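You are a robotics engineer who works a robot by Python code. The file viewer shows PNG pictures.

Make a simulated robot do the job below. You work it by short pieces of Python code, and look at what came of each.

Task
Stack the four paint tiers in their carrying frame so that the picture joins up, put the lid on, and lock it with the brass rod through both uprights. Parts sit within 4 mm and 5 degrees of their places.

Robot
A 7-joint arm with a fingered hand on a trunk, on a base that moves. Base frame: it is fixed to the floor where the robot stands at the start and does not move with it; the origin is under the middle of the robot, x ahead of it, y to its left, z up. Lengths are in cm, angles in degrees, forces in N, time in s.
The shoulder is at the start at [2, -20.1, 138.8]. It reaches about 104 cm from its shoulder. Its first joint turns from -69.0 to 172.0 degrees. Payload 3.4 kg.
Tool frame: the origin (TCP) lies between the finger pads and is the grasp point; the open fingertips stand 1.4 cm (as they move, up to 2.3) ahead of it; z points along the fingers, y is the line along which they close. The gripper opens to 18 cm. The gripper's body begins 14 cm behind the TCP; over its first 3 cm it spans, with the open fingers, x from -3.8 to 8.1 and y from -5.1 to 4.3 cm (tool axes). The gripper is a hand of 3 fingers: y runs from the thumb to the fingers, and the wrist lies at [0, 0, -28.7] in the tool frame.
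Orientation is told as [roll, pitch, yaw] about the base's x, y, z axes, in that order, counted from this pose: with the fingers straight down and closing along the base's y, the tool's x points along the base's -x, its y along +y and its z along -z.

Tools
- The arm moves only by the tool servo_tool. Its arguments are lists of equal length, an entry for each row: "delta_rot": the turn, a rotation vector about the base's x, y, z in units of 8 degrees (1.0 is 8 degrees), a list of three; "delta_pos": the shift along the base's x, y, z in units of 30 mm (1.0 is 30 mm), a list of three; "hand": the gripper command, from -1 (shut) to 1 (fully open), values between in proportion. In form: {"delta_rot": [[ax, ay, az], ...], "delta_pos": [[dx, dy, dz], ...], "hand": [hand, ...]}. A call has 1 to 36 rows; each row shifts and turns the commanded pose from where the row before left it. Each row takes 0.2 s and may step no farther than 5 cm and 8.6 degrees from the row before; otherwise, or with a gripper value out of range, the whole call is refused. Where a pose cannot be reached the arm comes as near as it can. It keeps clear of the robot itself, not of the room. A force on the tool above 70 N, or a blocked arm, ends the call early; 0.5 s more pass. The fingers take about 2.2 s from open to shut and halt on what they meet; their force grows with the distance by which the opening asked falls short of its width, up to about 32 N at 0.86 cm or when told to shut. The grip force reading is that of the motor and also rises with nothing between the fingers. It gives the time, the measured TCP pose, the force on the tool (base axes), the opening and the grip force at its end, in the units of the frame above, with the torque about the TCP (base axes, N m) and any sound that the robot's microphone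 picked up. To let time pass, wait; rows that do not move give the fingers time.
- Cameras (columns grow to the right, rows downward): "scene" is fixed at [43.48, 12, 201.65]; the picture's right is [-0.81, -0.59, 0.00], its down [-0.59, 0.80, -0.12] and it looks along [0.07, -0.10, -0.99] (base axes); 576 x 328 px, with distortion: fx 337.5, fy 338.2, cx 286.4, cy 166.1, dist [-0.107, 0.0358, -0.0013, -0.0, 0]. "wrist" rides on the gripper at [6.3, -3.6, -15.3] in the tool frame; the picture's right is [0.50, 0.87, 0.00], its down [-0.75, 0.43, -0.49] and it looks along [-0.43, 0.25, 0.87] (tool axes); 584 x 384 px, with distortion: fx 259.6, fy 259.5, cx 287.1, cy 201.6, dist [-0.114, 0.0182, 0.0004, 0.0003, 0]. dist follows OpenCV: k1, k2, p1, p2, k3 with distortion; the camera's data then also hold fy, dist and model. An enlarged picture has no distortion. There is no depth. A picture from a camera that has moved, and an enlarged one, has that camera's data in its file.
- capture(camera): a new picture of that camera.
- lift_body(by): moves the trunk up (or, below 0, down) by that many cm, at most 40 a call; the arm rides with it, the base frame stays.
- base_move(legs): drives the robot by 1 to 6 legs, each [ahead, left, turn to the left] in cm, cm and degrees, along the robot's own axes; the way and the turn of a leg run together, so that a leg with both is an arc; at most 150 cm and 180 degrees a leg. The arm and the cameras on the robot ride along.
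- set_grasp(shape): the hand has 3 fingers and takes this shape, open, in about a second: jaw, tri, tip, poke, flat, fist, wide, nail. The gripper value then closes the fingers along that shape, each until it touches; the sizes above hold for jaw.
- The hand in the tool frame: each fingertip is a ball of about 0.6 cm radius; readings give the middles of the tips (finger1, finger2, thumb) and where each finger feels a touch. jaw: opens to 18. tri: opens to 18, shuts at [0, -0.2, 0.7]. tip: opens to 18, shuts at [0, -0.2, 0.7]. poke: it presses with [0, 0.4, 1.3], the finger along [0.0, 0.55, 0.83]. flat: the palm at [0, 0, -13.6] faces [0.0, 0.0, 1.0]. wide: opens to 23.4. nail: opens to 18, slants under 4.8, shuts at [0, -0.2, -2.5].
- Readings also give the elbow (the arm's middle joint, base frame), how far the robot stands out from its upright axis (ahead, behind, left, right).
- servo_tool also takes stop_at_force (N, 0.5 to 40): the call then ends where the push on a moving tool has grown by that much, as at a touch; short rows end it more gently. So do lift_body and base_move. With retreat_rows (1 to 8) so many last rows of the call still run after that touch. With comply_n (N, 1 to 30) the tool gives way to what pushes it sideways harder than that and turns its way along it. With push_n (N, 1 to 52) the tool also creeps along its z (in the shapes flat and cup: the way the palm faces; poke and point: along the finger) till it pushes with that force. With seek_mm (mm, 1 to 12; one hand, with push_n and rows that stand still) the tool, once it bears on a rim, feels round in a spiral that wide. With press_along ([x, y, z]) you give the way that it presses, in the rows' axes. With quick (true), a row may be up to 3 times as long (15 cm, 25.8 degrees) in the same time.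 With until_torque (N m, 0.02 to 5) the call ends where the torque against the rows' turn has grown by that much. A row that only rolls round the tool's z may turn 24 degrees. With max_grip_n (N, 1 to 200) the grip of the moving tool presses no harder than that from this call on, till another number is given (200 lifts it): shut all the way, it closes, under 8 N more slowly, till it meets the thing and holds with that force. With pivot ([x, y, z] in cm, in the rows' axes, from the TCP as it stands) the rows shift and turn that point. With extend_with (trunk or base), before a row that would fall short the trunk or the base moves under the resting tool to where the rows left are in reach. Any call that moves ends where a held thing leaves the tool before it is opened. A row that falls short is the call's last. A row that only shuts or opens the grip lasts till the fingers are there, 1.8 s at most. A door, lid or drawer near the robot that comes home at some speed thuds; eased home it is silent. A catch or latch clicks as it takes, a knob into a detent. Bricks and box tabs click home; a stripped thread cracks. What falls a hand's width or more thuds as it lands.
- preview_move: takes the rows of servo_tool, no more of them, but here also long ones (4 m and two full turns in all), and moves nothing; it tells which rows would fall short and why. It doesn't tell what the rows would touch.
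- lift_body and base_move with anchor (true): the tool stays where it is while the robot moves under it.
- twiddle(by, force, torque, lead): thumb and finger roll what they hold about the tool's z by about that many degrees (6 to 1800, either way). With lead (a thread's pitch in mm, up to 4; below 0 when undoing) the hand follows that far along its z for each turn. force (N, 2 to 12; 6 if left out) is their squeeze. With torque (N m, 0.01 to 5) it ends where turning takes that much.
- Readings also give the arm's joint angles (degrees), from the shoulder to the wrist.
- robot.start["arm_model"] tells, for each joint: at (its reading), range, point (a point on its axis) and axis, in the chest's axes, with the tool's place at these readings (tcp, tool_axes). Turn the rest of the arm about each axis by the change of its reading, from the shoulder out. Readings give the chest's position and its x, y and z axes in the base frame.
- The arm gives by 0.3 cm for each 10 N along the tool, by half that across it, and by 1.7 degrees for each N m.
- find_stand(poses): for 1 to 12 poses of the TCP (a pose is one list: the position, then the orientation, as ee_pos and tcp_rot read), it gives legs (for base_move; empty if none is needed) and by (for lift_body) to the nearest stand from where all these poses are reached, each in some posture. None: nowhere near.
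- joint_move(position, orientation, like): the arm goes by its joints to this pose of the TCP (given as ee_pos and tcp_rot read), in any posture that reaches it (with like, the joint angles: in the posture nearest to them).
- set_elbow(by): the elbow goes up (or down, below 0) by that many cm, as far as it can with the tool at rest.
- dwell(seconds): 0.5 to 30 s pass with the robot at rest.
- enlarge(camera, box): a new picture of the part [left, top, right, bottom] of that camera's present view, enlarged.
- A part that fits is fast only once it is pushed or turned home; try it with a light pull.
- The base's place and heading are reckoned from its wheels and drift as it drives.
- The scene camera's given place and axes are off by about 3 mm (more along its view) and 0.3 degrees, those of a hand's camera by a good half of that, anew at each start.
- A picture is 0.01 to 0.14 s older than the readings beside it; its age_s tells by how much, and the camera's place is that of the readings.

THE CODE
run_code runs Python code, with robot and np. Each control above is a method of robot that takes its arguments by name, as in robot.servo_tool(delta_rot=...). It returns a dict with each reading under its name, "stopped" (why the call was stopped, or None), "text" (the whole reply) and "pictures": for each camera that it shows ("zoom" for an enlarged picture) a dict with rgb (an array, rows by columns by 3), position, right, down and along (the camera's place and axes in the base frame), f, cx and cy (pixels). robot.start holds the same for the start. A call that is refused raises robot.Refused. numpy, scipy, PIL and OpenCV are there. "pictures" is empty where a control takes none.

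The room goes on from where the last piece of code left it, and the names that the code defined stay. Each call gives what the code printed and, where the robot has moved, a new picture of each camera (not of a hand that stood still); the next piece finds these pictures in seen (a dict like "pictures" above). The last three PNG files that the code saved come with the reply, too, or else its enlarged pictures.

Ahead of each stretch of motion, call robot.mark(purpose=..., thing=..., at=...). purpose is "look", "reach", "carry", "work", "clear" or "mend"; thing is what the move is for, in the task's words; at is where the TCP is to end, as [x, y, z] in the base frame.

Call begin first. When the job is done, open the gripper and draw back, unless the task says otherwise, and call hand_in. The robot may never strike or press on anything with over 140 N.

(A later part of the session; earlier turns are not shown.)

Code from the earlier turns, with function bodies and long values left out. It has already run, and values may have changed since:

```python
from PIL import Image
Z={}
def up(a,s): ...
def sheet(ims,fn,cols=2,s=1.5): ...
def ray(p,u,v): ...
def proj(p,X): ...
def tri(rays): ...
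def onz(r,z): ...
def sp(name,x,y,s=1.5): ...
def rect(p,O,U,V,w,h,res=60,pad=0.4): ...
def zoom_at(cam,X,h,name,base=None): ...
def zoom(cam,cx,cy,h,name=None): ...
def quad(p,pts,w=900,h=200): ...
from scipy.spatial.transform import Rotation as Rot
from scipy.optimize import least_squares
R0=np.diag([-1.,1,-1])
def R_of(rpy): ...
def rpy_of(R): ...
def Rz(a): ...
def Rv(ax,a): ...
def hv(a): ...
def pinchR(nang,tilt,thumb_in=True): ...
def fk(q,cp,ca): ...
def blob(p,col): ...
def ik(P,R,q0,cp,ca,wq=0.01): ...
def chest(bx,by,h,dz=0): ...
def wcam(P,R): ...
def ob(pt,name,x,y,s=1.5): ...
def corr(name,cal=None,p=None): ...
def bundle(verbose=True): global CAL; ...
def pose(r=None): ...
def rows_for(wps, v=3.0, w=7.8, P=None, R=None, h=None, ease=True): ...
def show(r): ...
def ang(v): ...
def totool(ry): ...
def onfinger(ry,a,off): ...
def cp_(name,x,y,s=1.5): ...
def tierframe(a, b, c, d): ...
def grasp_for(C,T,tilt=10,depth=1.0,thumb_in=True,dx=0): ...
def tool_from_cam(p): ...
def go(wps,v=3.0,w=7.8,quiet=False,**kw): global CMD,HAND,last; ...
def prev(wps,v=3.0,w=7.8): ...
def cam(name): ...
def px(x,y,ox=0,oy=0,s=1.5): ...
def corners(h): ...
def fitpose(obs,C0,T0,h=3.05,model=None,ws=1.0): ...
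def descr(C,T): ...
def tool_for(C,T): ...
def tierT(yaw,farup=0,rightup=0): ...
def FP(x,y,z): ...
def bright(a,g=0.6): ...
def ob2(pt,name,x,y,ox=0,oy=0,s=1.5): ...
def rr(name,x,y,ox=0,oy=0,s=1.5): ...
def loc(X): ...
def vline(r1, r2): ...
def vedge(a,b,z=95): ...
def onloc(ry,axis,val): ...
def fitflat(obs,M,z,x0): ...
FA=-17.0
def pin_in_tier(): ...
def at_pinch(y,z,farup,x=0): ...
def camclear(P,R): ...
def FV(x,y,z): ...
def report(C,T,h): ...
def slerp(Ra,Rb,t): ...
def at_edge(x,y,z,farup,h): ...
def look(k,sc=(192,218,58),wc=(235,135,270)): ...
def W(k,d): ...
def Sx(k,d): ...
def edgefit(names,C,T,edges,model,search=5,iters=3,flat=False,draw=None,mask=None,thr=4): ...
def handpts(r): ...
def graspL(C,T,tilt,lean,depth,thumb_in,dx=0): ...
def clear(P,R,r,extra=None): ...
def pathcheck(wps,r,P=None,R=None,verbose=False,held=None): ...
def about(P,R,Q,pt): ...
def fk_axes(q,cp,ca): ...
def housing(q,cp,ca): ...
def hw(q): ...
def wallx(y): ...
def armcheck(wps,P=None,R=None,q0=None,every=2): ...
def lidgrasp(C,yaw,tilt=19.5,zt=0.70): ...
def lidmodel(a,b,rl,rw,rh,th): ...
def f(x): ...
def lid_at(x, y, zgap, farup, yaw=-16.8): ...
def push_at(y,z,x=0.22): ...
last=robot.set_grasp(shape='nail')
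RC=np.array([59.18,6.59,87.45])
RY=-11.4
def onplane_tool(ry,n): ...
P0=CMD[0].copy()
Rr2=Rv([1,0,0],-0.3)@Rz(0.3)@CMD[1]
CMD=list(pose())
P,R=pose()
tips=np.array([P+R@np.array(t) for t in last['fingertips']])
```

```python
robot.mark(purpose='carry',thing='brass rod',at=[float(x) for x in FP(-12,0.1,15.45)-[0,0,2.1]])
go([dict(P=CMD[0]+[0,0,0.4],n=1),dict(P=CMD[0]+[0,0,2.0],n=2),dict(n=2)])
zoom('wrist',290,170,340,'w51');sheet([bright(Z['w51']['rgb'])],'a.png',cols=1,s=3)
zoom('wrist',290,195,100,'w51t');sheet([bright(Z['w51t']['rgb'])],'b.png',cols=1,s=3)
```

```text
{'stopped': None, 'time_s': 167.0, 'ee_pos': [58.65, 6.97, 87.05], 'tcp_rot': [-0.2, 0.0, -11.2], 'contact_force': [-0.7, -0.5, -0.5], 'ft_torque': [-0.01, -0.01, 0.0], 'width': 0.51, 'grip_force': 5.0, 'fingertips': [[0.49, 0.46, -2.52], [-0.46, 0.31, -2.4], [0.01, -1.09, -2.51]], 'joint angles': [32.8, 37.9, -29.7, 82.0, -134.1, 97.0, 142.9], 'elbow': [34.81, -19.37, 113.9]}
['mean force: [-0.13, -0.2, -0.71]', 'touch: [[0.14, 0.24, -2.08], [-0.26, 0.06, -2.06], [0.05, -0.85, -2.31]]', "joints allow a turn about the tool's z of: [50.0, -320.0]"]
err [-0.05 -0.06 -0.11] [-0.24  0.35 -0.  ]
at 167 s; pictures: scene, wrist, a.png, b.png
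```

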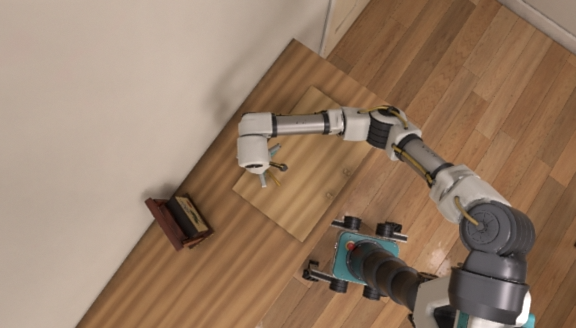

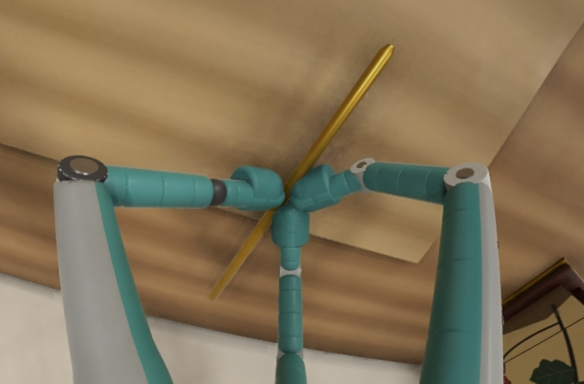

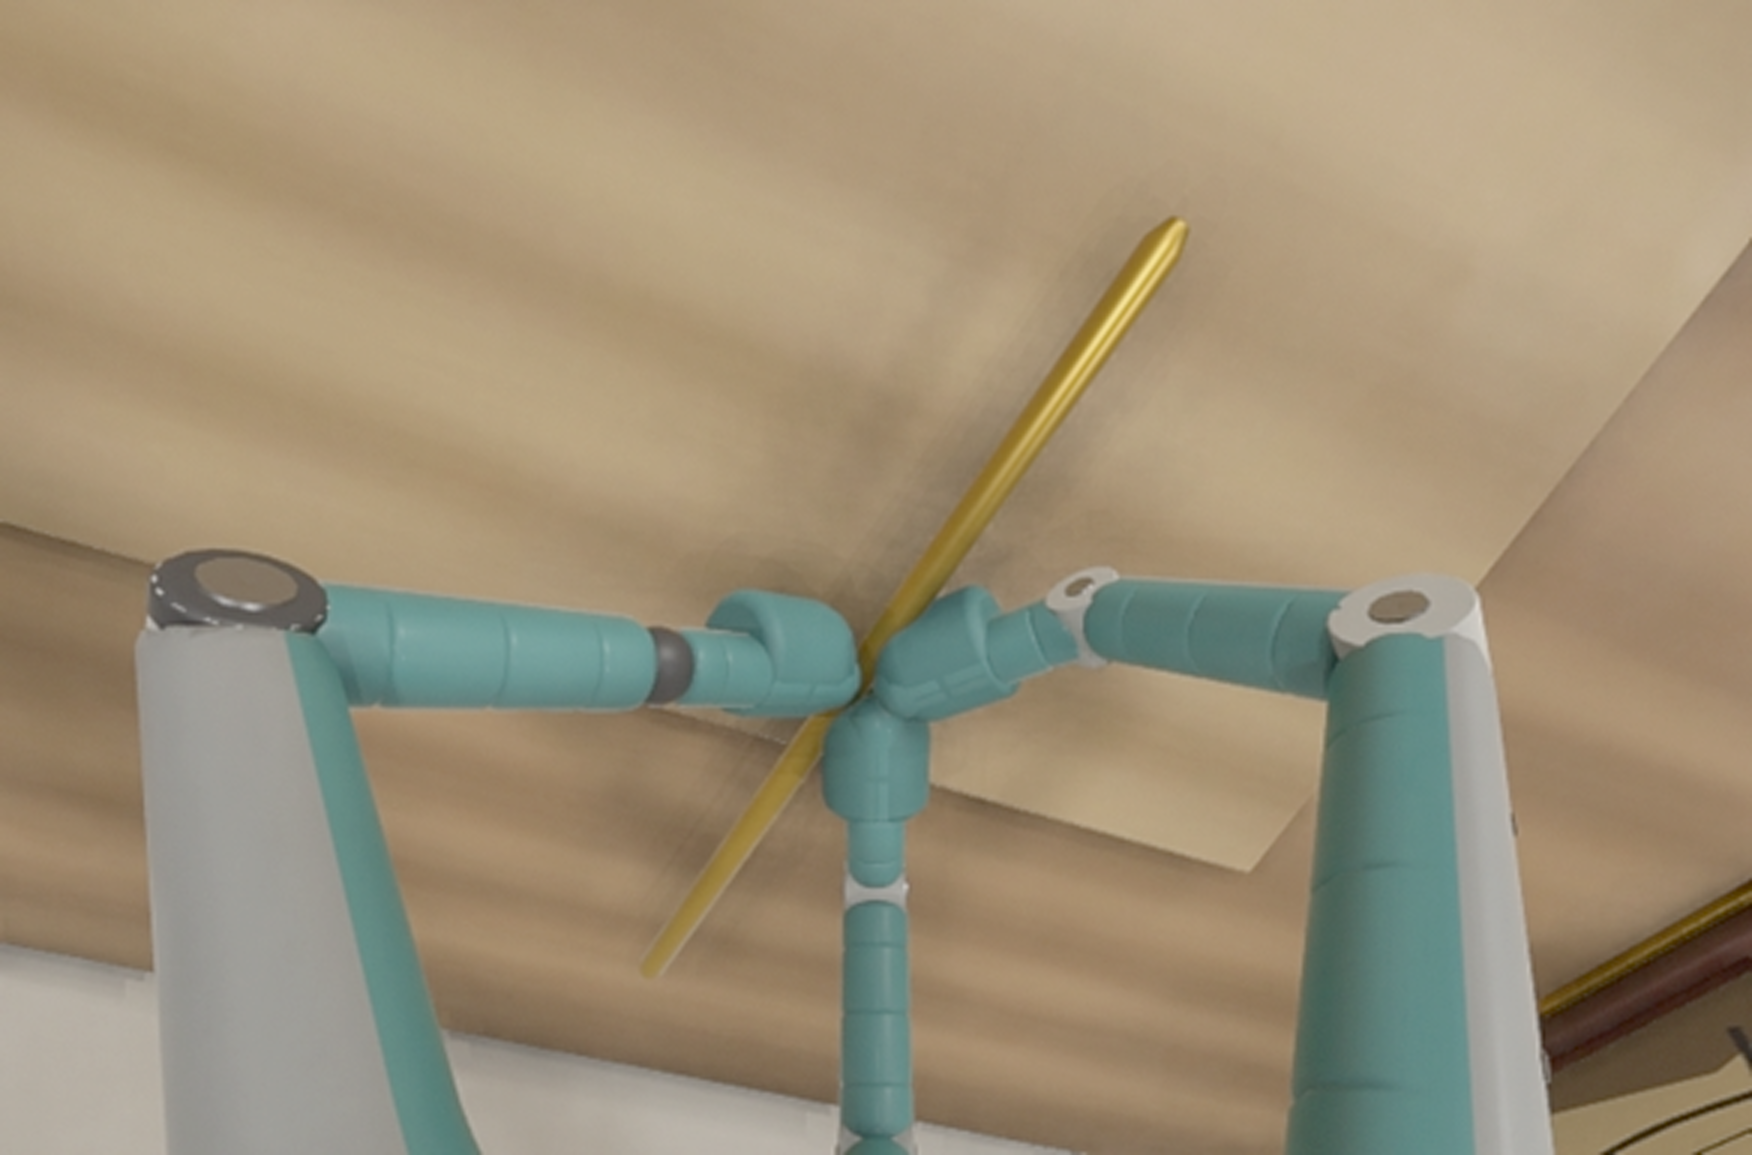

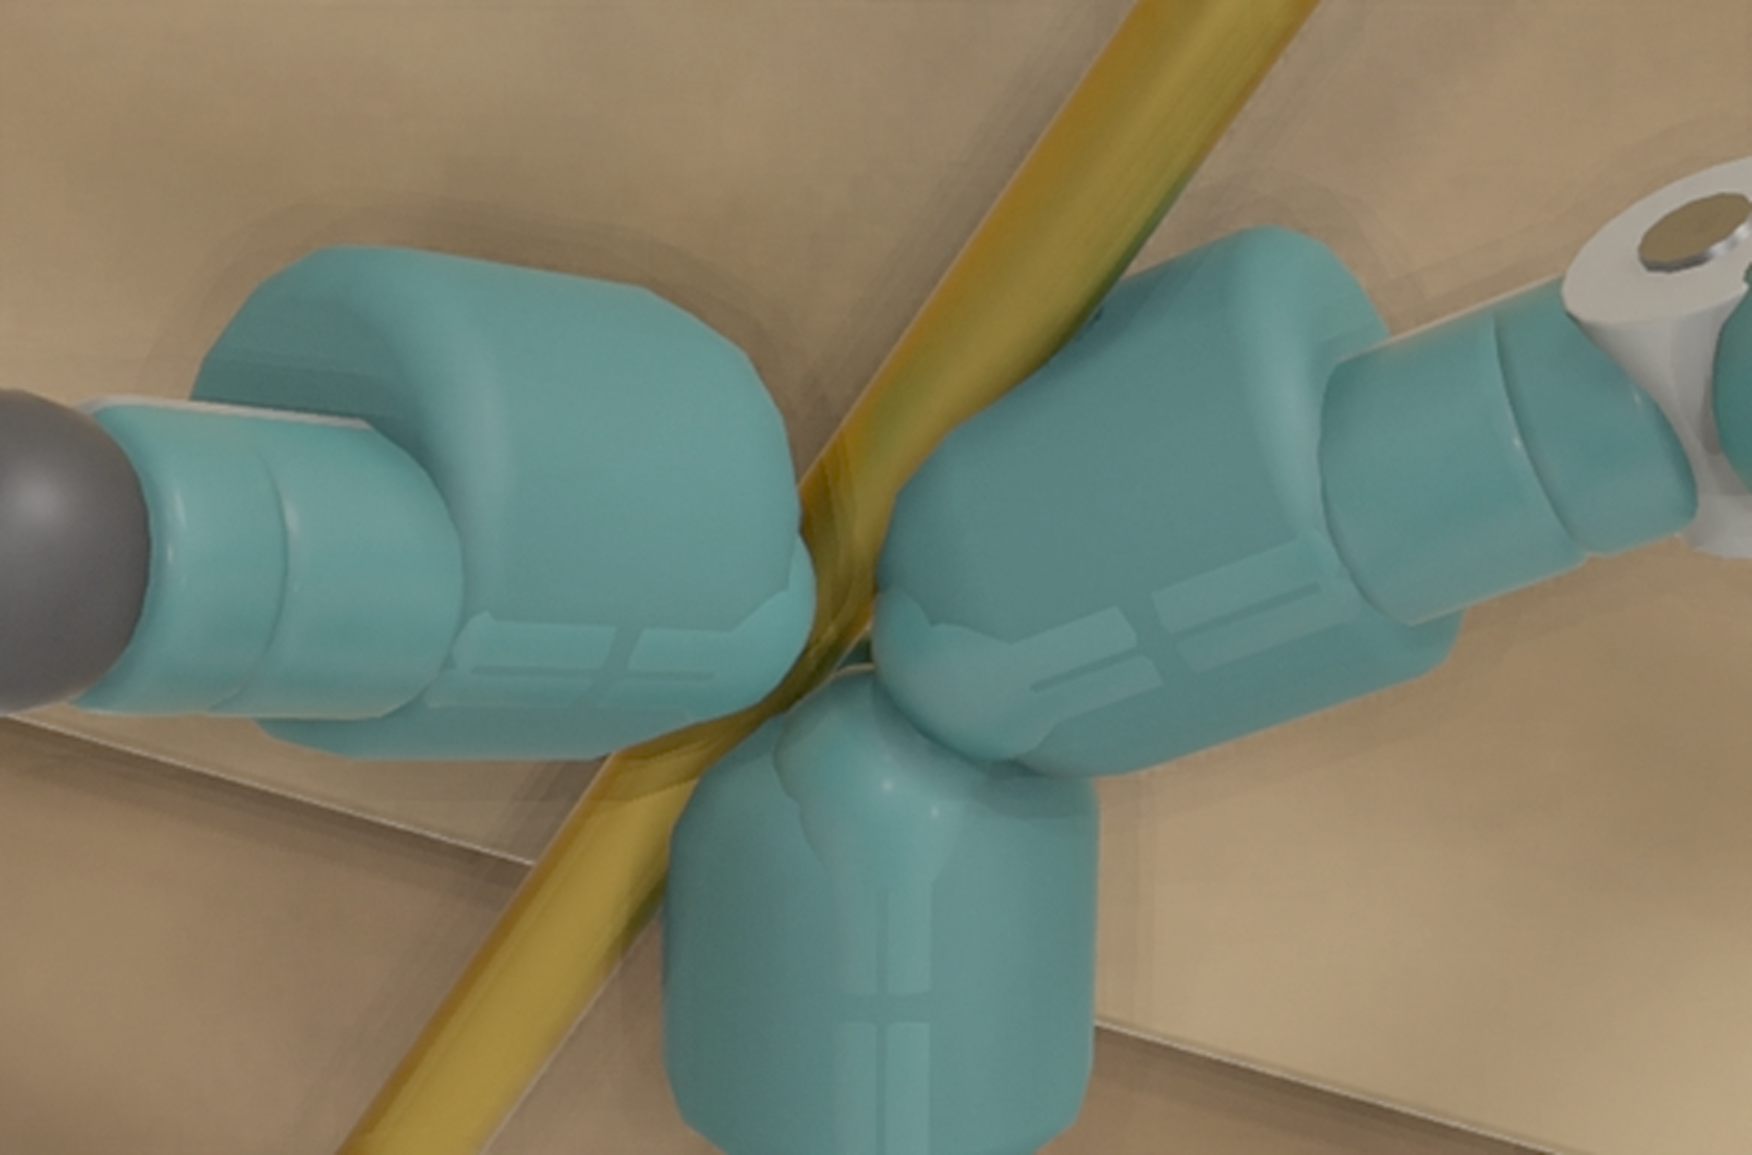

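```python
def rodfit(name,pn,pf,g0=np.array([0,-0.38,-2.08]),L=None,s0=None,verbose=True):
    # rod ends in the tool frame from one wrist picture, given that it passes the grip point
    P,R=pose() if name not in POSES else POSES[name]
    rs=[rr(name,*p,s=3) for p in(pn,pf)];rs=[(R.T@(o-P),R.T@d) for o,d in rs]
    def f(x):
        N=rs[0][0]+rs[0][1]*x[0];F=rs[1][0]+rs[1][1]*x[1];u=(F-N)/np.linalg.norm(F-N);t=(0-N[0])/u[0];g=N+u*t
        r=[g[2]-g0[2],(g[1]-g0[1])*.3]
        if L: r.append(np.linalg.norm(F-N)-L)
        if s0: r.append(t-s0)
        return r
    s=least_squares(f,[14,22]);N=rs[0][0]+rs[0][1]*s.x[0];F=rs[1][0]+rs[1][1]*s.x[1];u=(F-N)/np.linalg.norm(F-N);t=-N[0]/u[0]
    if verbose: print('N',N,'F',F,'L %.2f s %.2f'%(np.linalg.norm(F-N),t),'grip',N+u*t,'droop %.2f yaw %.2f'%(np.degrees(np.arcsin(u[2])),np.degrees(np.arcsin(u[1]))),np.round(s.fun,2))
    return N,F
POSES={}
# calibration: rod flat on the board in w50
N=onz(rr('w50',1167,212,s=3),87.24);F=onz(rr('w50',656,983,s=3),87.24);Pq,Rq=np.array([58.7,7.03,85.16]),R_of([0.1,-0.3,-11.2])
N,F=Rq.T@(N-Pq),Rq.T@(F-Pq);print(N,F,np.linalg.norm(F-N));LR=np.linalg.norm(F-N);u=(F-N)/LR;S0=-N[0]/u[0];G0=N+u*S0;print(S0,G0)
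N,F=rodfit('w51',(1180,220),(650,972),G0,L=LR,s0=S0)
N,F=rodfit('w51',(1180,220),(650,972),G0,s0=S0)
N,F=rodfit('w51',(1180,220),(650,972),G0,L=LR)
```

```text
[ 9.37 -0.35 -2.13] [-10.58  -0.37  -2.03] 19.952247455635998
9.370907670992114 [ 0.   -0.36 -2.08]
N [ 9.26 -0.2  -2.25] F [-10.66  -0.69  -1.76] L 19.93 s 9.26 grip [ 0.   -0.43 -2.02] droop 1.41 yaw -1.40 [ 0.06 -0.02 -0.02 -0.11]
N [ 9.36 -0.08 -1.82] F [-9.94 -0.83 -2.35] L 19.32 s 9.37 grip [ 0.   -0.44 -2.08] droop -1.56 yaw -2.21 [ 0.   -0.03  0.  ]
N [ 9.23 -0.24 -2.38] F [-10.71  -0.68  -1.72] L 19.95 s 9.23 grip [ 0.   -0.44 -2.08] droop 1.89 yaw -1.27 [ 0.   -0.03  0.  ]
at 167 s; pictures: none, as the robot has not moved
```

```python
RN=np.array([9.28,-0.18,-2.2]);RF=np.array([-10.66,-0.7,-1.85])
def rod_at(tip,yaw=FA,pitch=0.0,roll=0):
    u=(RF-RN)/np.linalg.norm(RF-RN);Rb=Rz(yaw)@Rv([1,0,0],roll)@R0;w=Rz(yaw)@Rv([0,-1,0],pitch)@[1,0,0]
    a=Rb@u;ax=np.cross(a,w);R=Rot.from_rotvec(ax/np.linalg.norm(ax)*np.arcsin(np.linalg.norm(ax))).as_matrix()@Rb
    return tip-R@RF,R
Pi,Ri=rod_at(FP(-9.5,0.1,15.45));print(Pi,rpy_of(Ri))
P0=CMD[0].copy()
wps=[dict(P=P0+[-0.2,0.5,1.5],n=1),dict(P=P0+[-1.5,4,5.5],n=3),dict(P=Pi+FV(2,-14,-2.5),R=slerp(CMD[1],Ri,.7),n=8),dict(P=Pi+FV(-0.8,-4.5,0),R=Ri,n=4),dict(P=Pi+FV(-0.7,-1.0,0),n=2),dict(P=Pi,n=2)]
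rows=rows_for(wps,P=CMD[0],R=CMD[1]);P=P0.copy();R=CMD[1]
for dp,dr in zip(rows['delta_pos'],rows['delta_rot']):
    P=P+np.array(dp)*3;R=Rot.from_rotvec(np.radians(np.array(dr)*8)).as_matrix()@R;print(loc(P+R@RF).round(1),round(np.linalg.norm(dp)*3,1),end=' ')
prev(wps)
go(wps)
POSES['w52']=POSES['w52z']=pose()
zoom('wrist',290,190,380,'w52');sheet([bright(Z['w52']['rgb'])],'a.png',cols=1,s=3)
zoom('scene',205,262,80,'s52');sheet([bright(Z['s52']['rgb'])],'b.png',cols=1,s=3)
zoom('wrist',212,300,64,'w52z');sheet([bright(Z['w52z']['rgb'])],'c.png',cols=1,s=3)
```

```text
[ 47.78  43.27 100.86] [ -0.01  -1.01 -15.51]
[ 11.2 -30.1   3.1] 1.6 [ 10.5 -29.2   4.4] 1.8 [  9.7 -28.2   5.8] 1.8 [  9.  -27.2   7.1] 1.8 [  6.9 -25.5   7.8] 2.8 [  4.8 -23.8   8.6] 2.8 [  2.8 -22.1   9.3] 2.8 [  0.7 -20.4  10. ] 2.8 [ -1.3 -18.7  10.7] 2.8 [ -3.4 -17.   11.5] 2.8 [ -5.4 -15.4  12.2] 2.8 [ -7.5 -13.7  12.9] 2.8 [ -8.2 -11.3  13.5] 2.6 [-8.9 -9.  14.2] 2.6 [-9.6 -6.7 14.8] 2.6 [-10.3  -4.4  15.4] 2.6 [-10.2  -2.6  15.4] 1.8 [-10.2  -0.9  15.4] 1.8 [-9.8 -0.4 15.4] 0.6 [-9.5  0.1 15.4] 0.6 20 rows
every row is in reach
fingertips at the last pose, as now bent (base frame): [[47.4, 43.7, 103.1], [48.4, 43.4, 103.0], [47.5, 42.2, 103.1]]
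{'stopped': None, 'time_s': 171.4, 'ee_pos': [47.85, 43.35, 100.61], 'tcp_rot': [-0.4, -0.9, -15.2], 'contact_force': [0.1, 0.1, -1.2], 'ft_torque': [0.03, 0.04, -0.04], 'width': 0.5, 'grip_force': 5.3, 'fingertips': [[0.49, 0.46, -2.52], [-0.46, 0.31, -2.4], [0.01, -1.09, -2.51]], 'joint angles': [59.3, -1.2, -46.1, 62.9, -141.1, 107.7, 172.1], 'elbow': [37.79, 9.99, 121.42]}
['touch: [-, [-0.15, 0.14, -2.03], [-0.01, -0.68, -2.24]]', "joints allow a turn about the tool's z of: [10.0, -350.0]"]
err [ 0.07  0.08 -0.25] [-0.35  0.2   0.3 ]
at 171 s; pictures: scene, wrist, a.png, b.png, c.png
```

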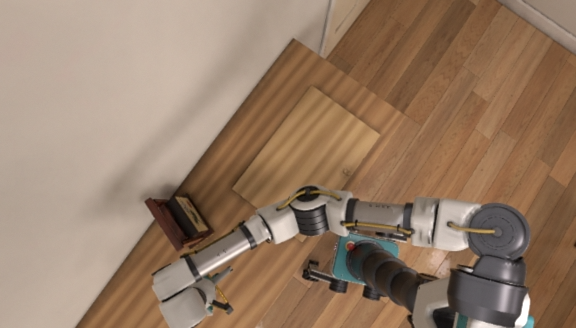

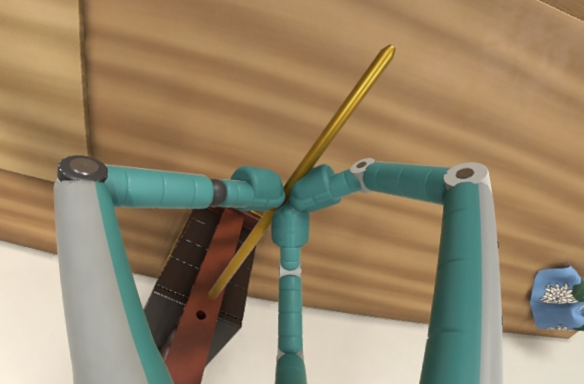

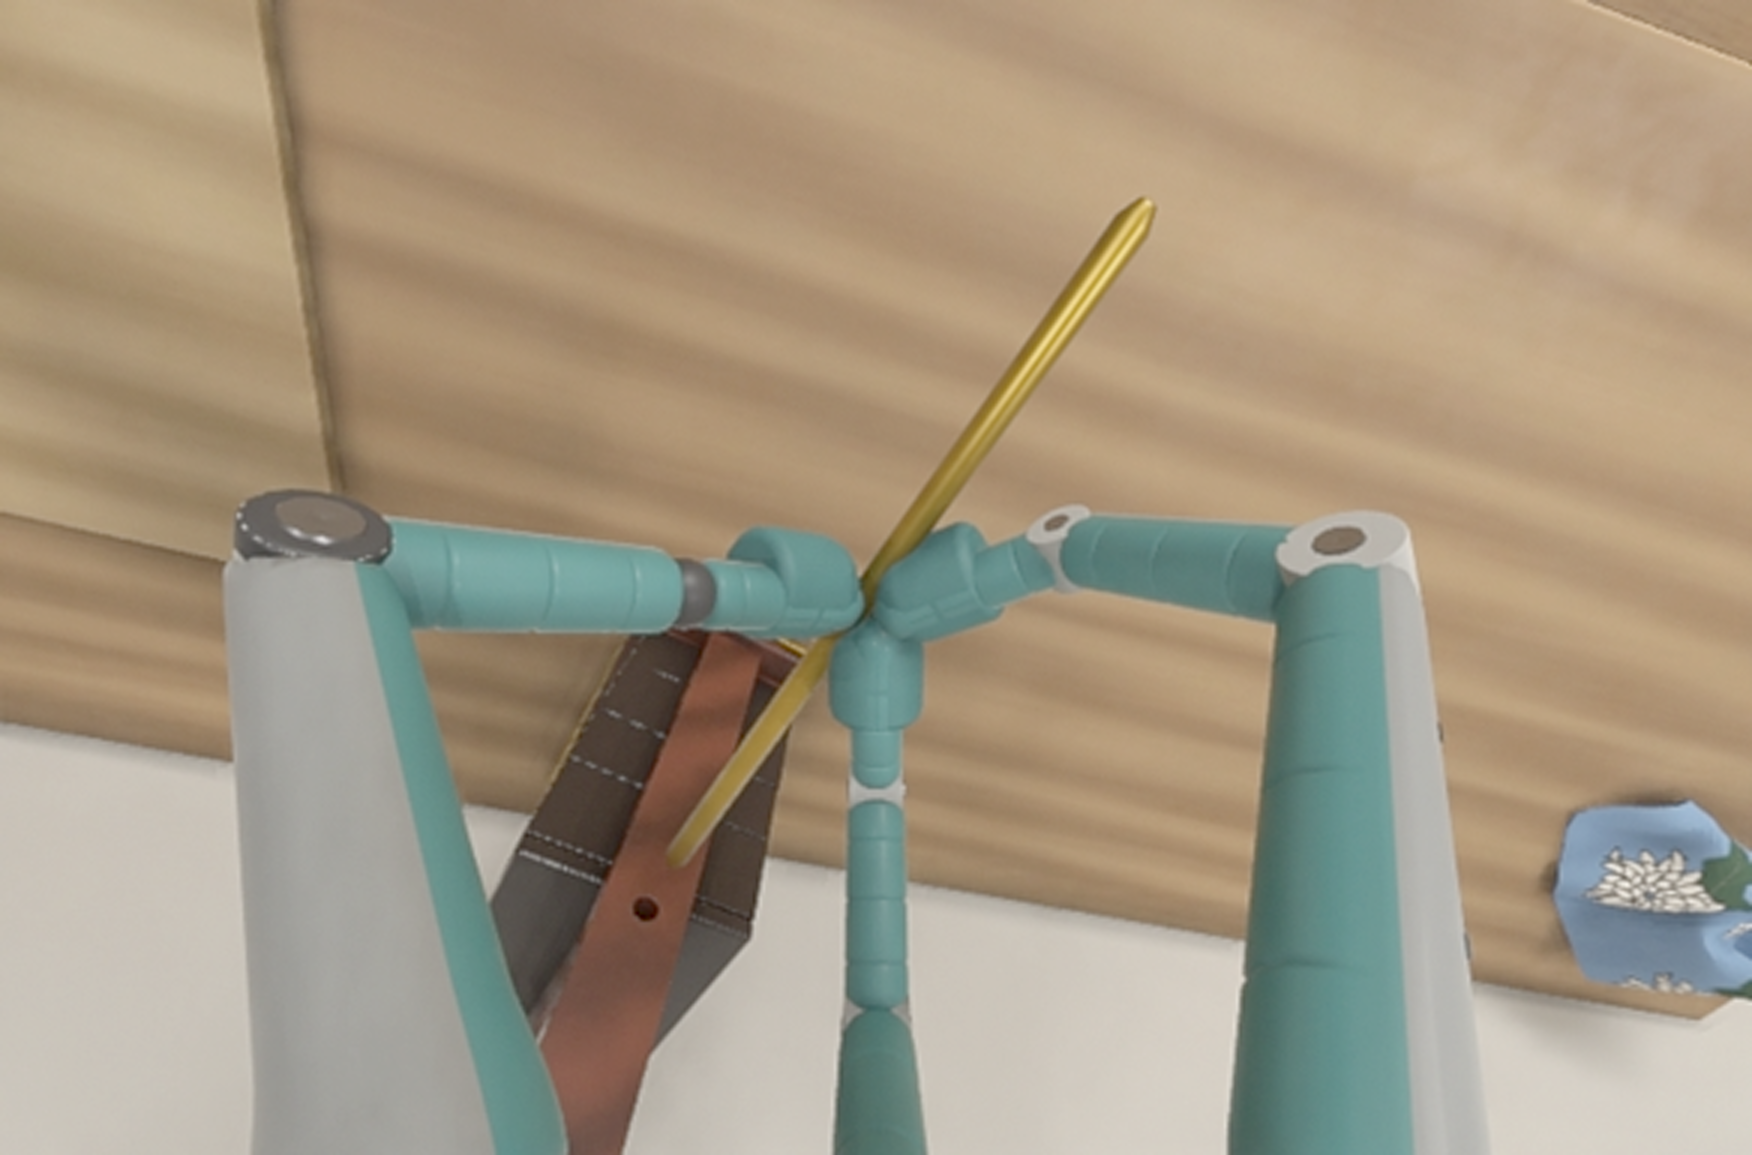

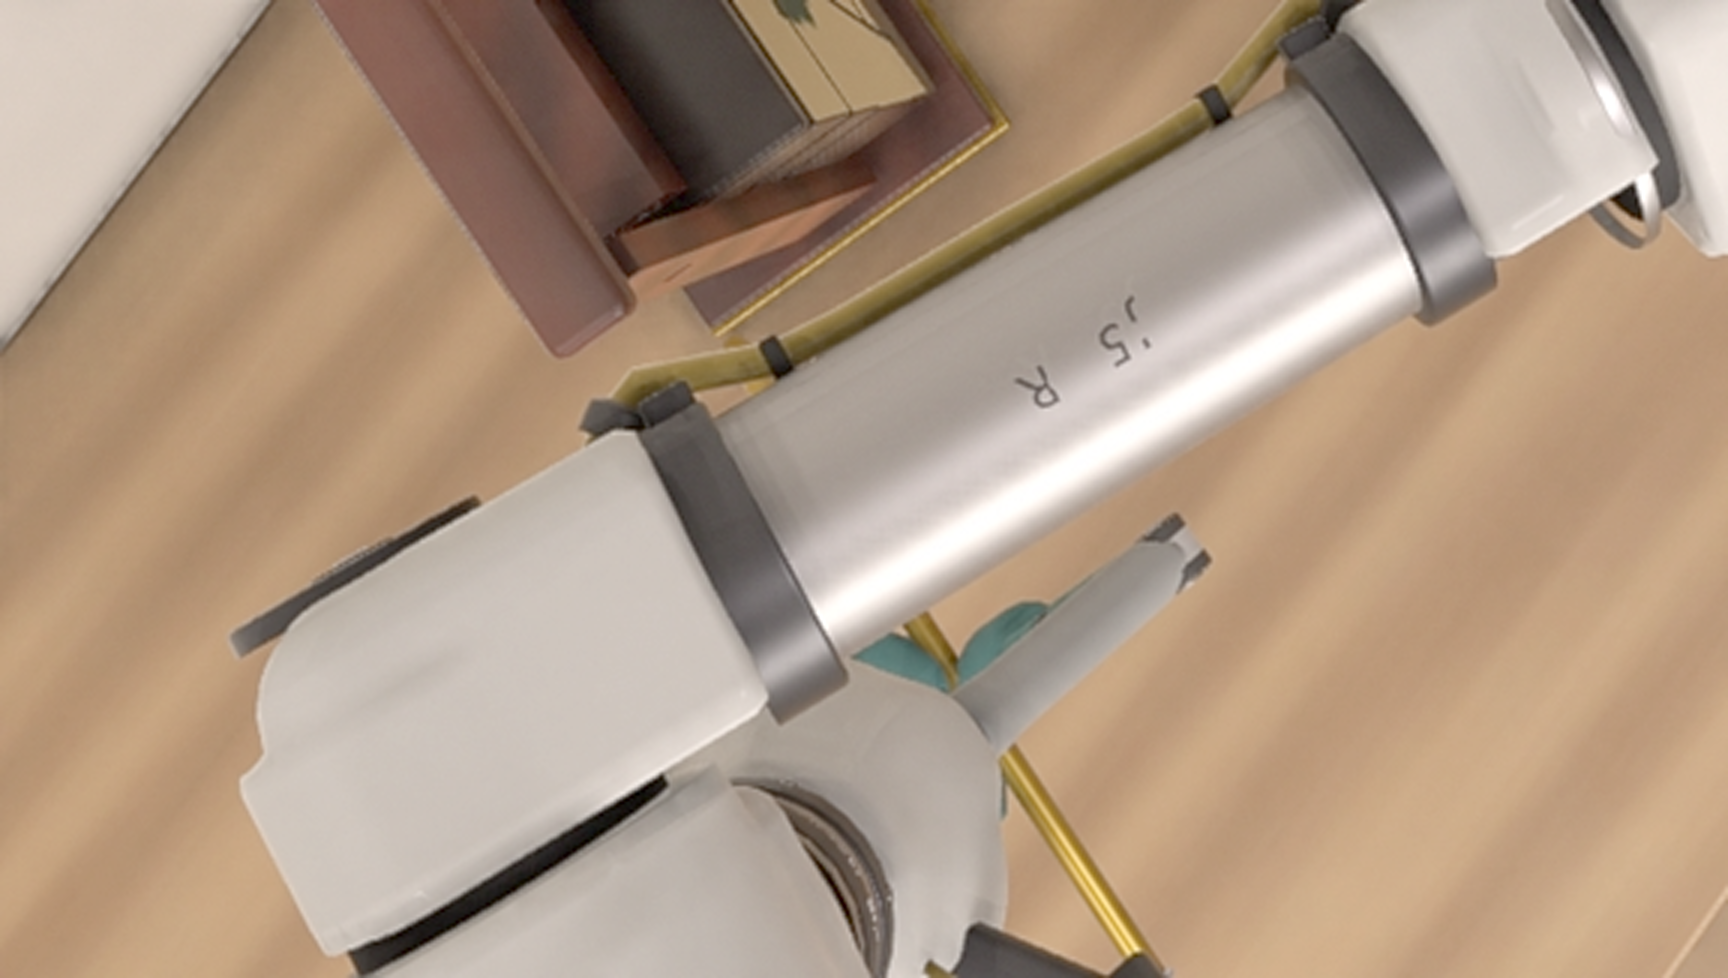

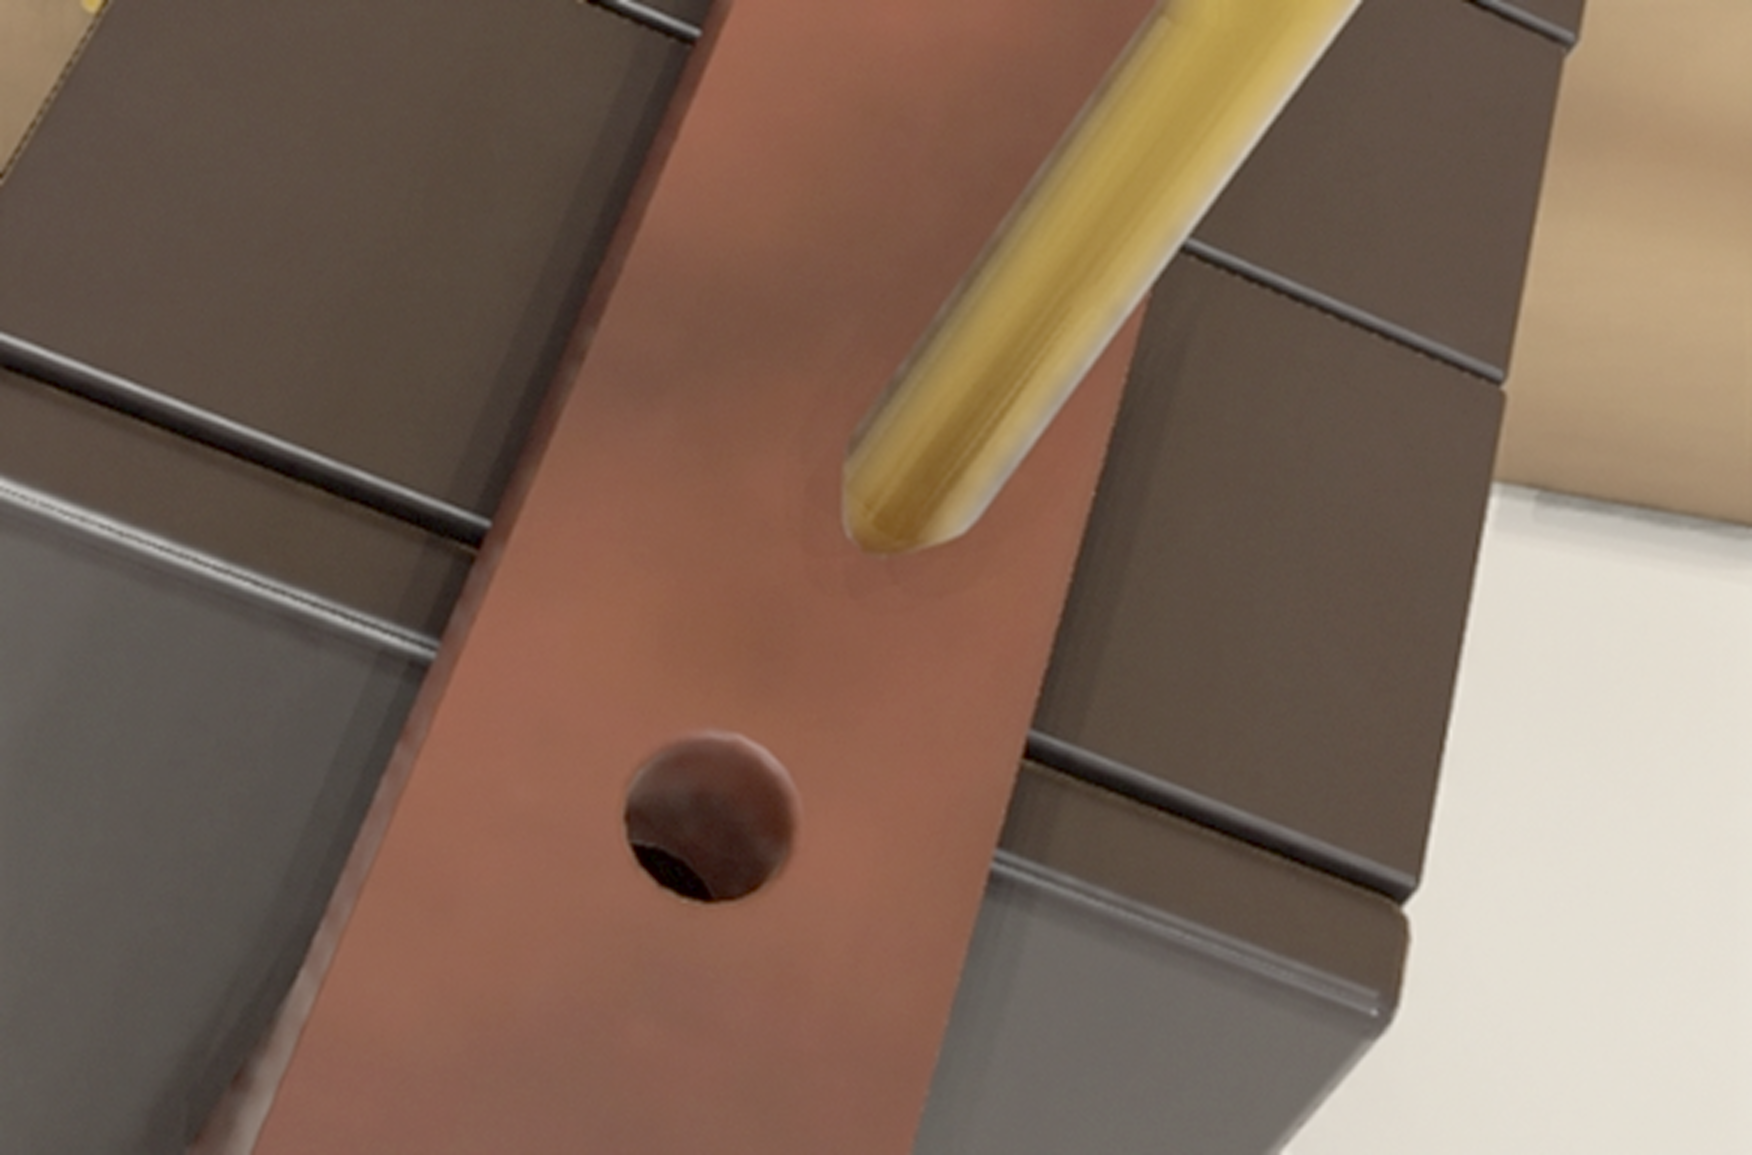

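```python
zoom('scene',200,258,55,'s52z');im=up(bright(Z['s52z']['rgb']),3);Image.fromarray(im).save('a.png')
Image.fromarray(up(im[100:400,600:1000],4)).save('b.png')
zoom('wrist',378,65,64,'w52n');sheet([bright(Z['w52n']['rgb'])],'c.png',cols=1,s=3)
```

```text
at 171 s; pictures: a.png, b.png, c.png
```

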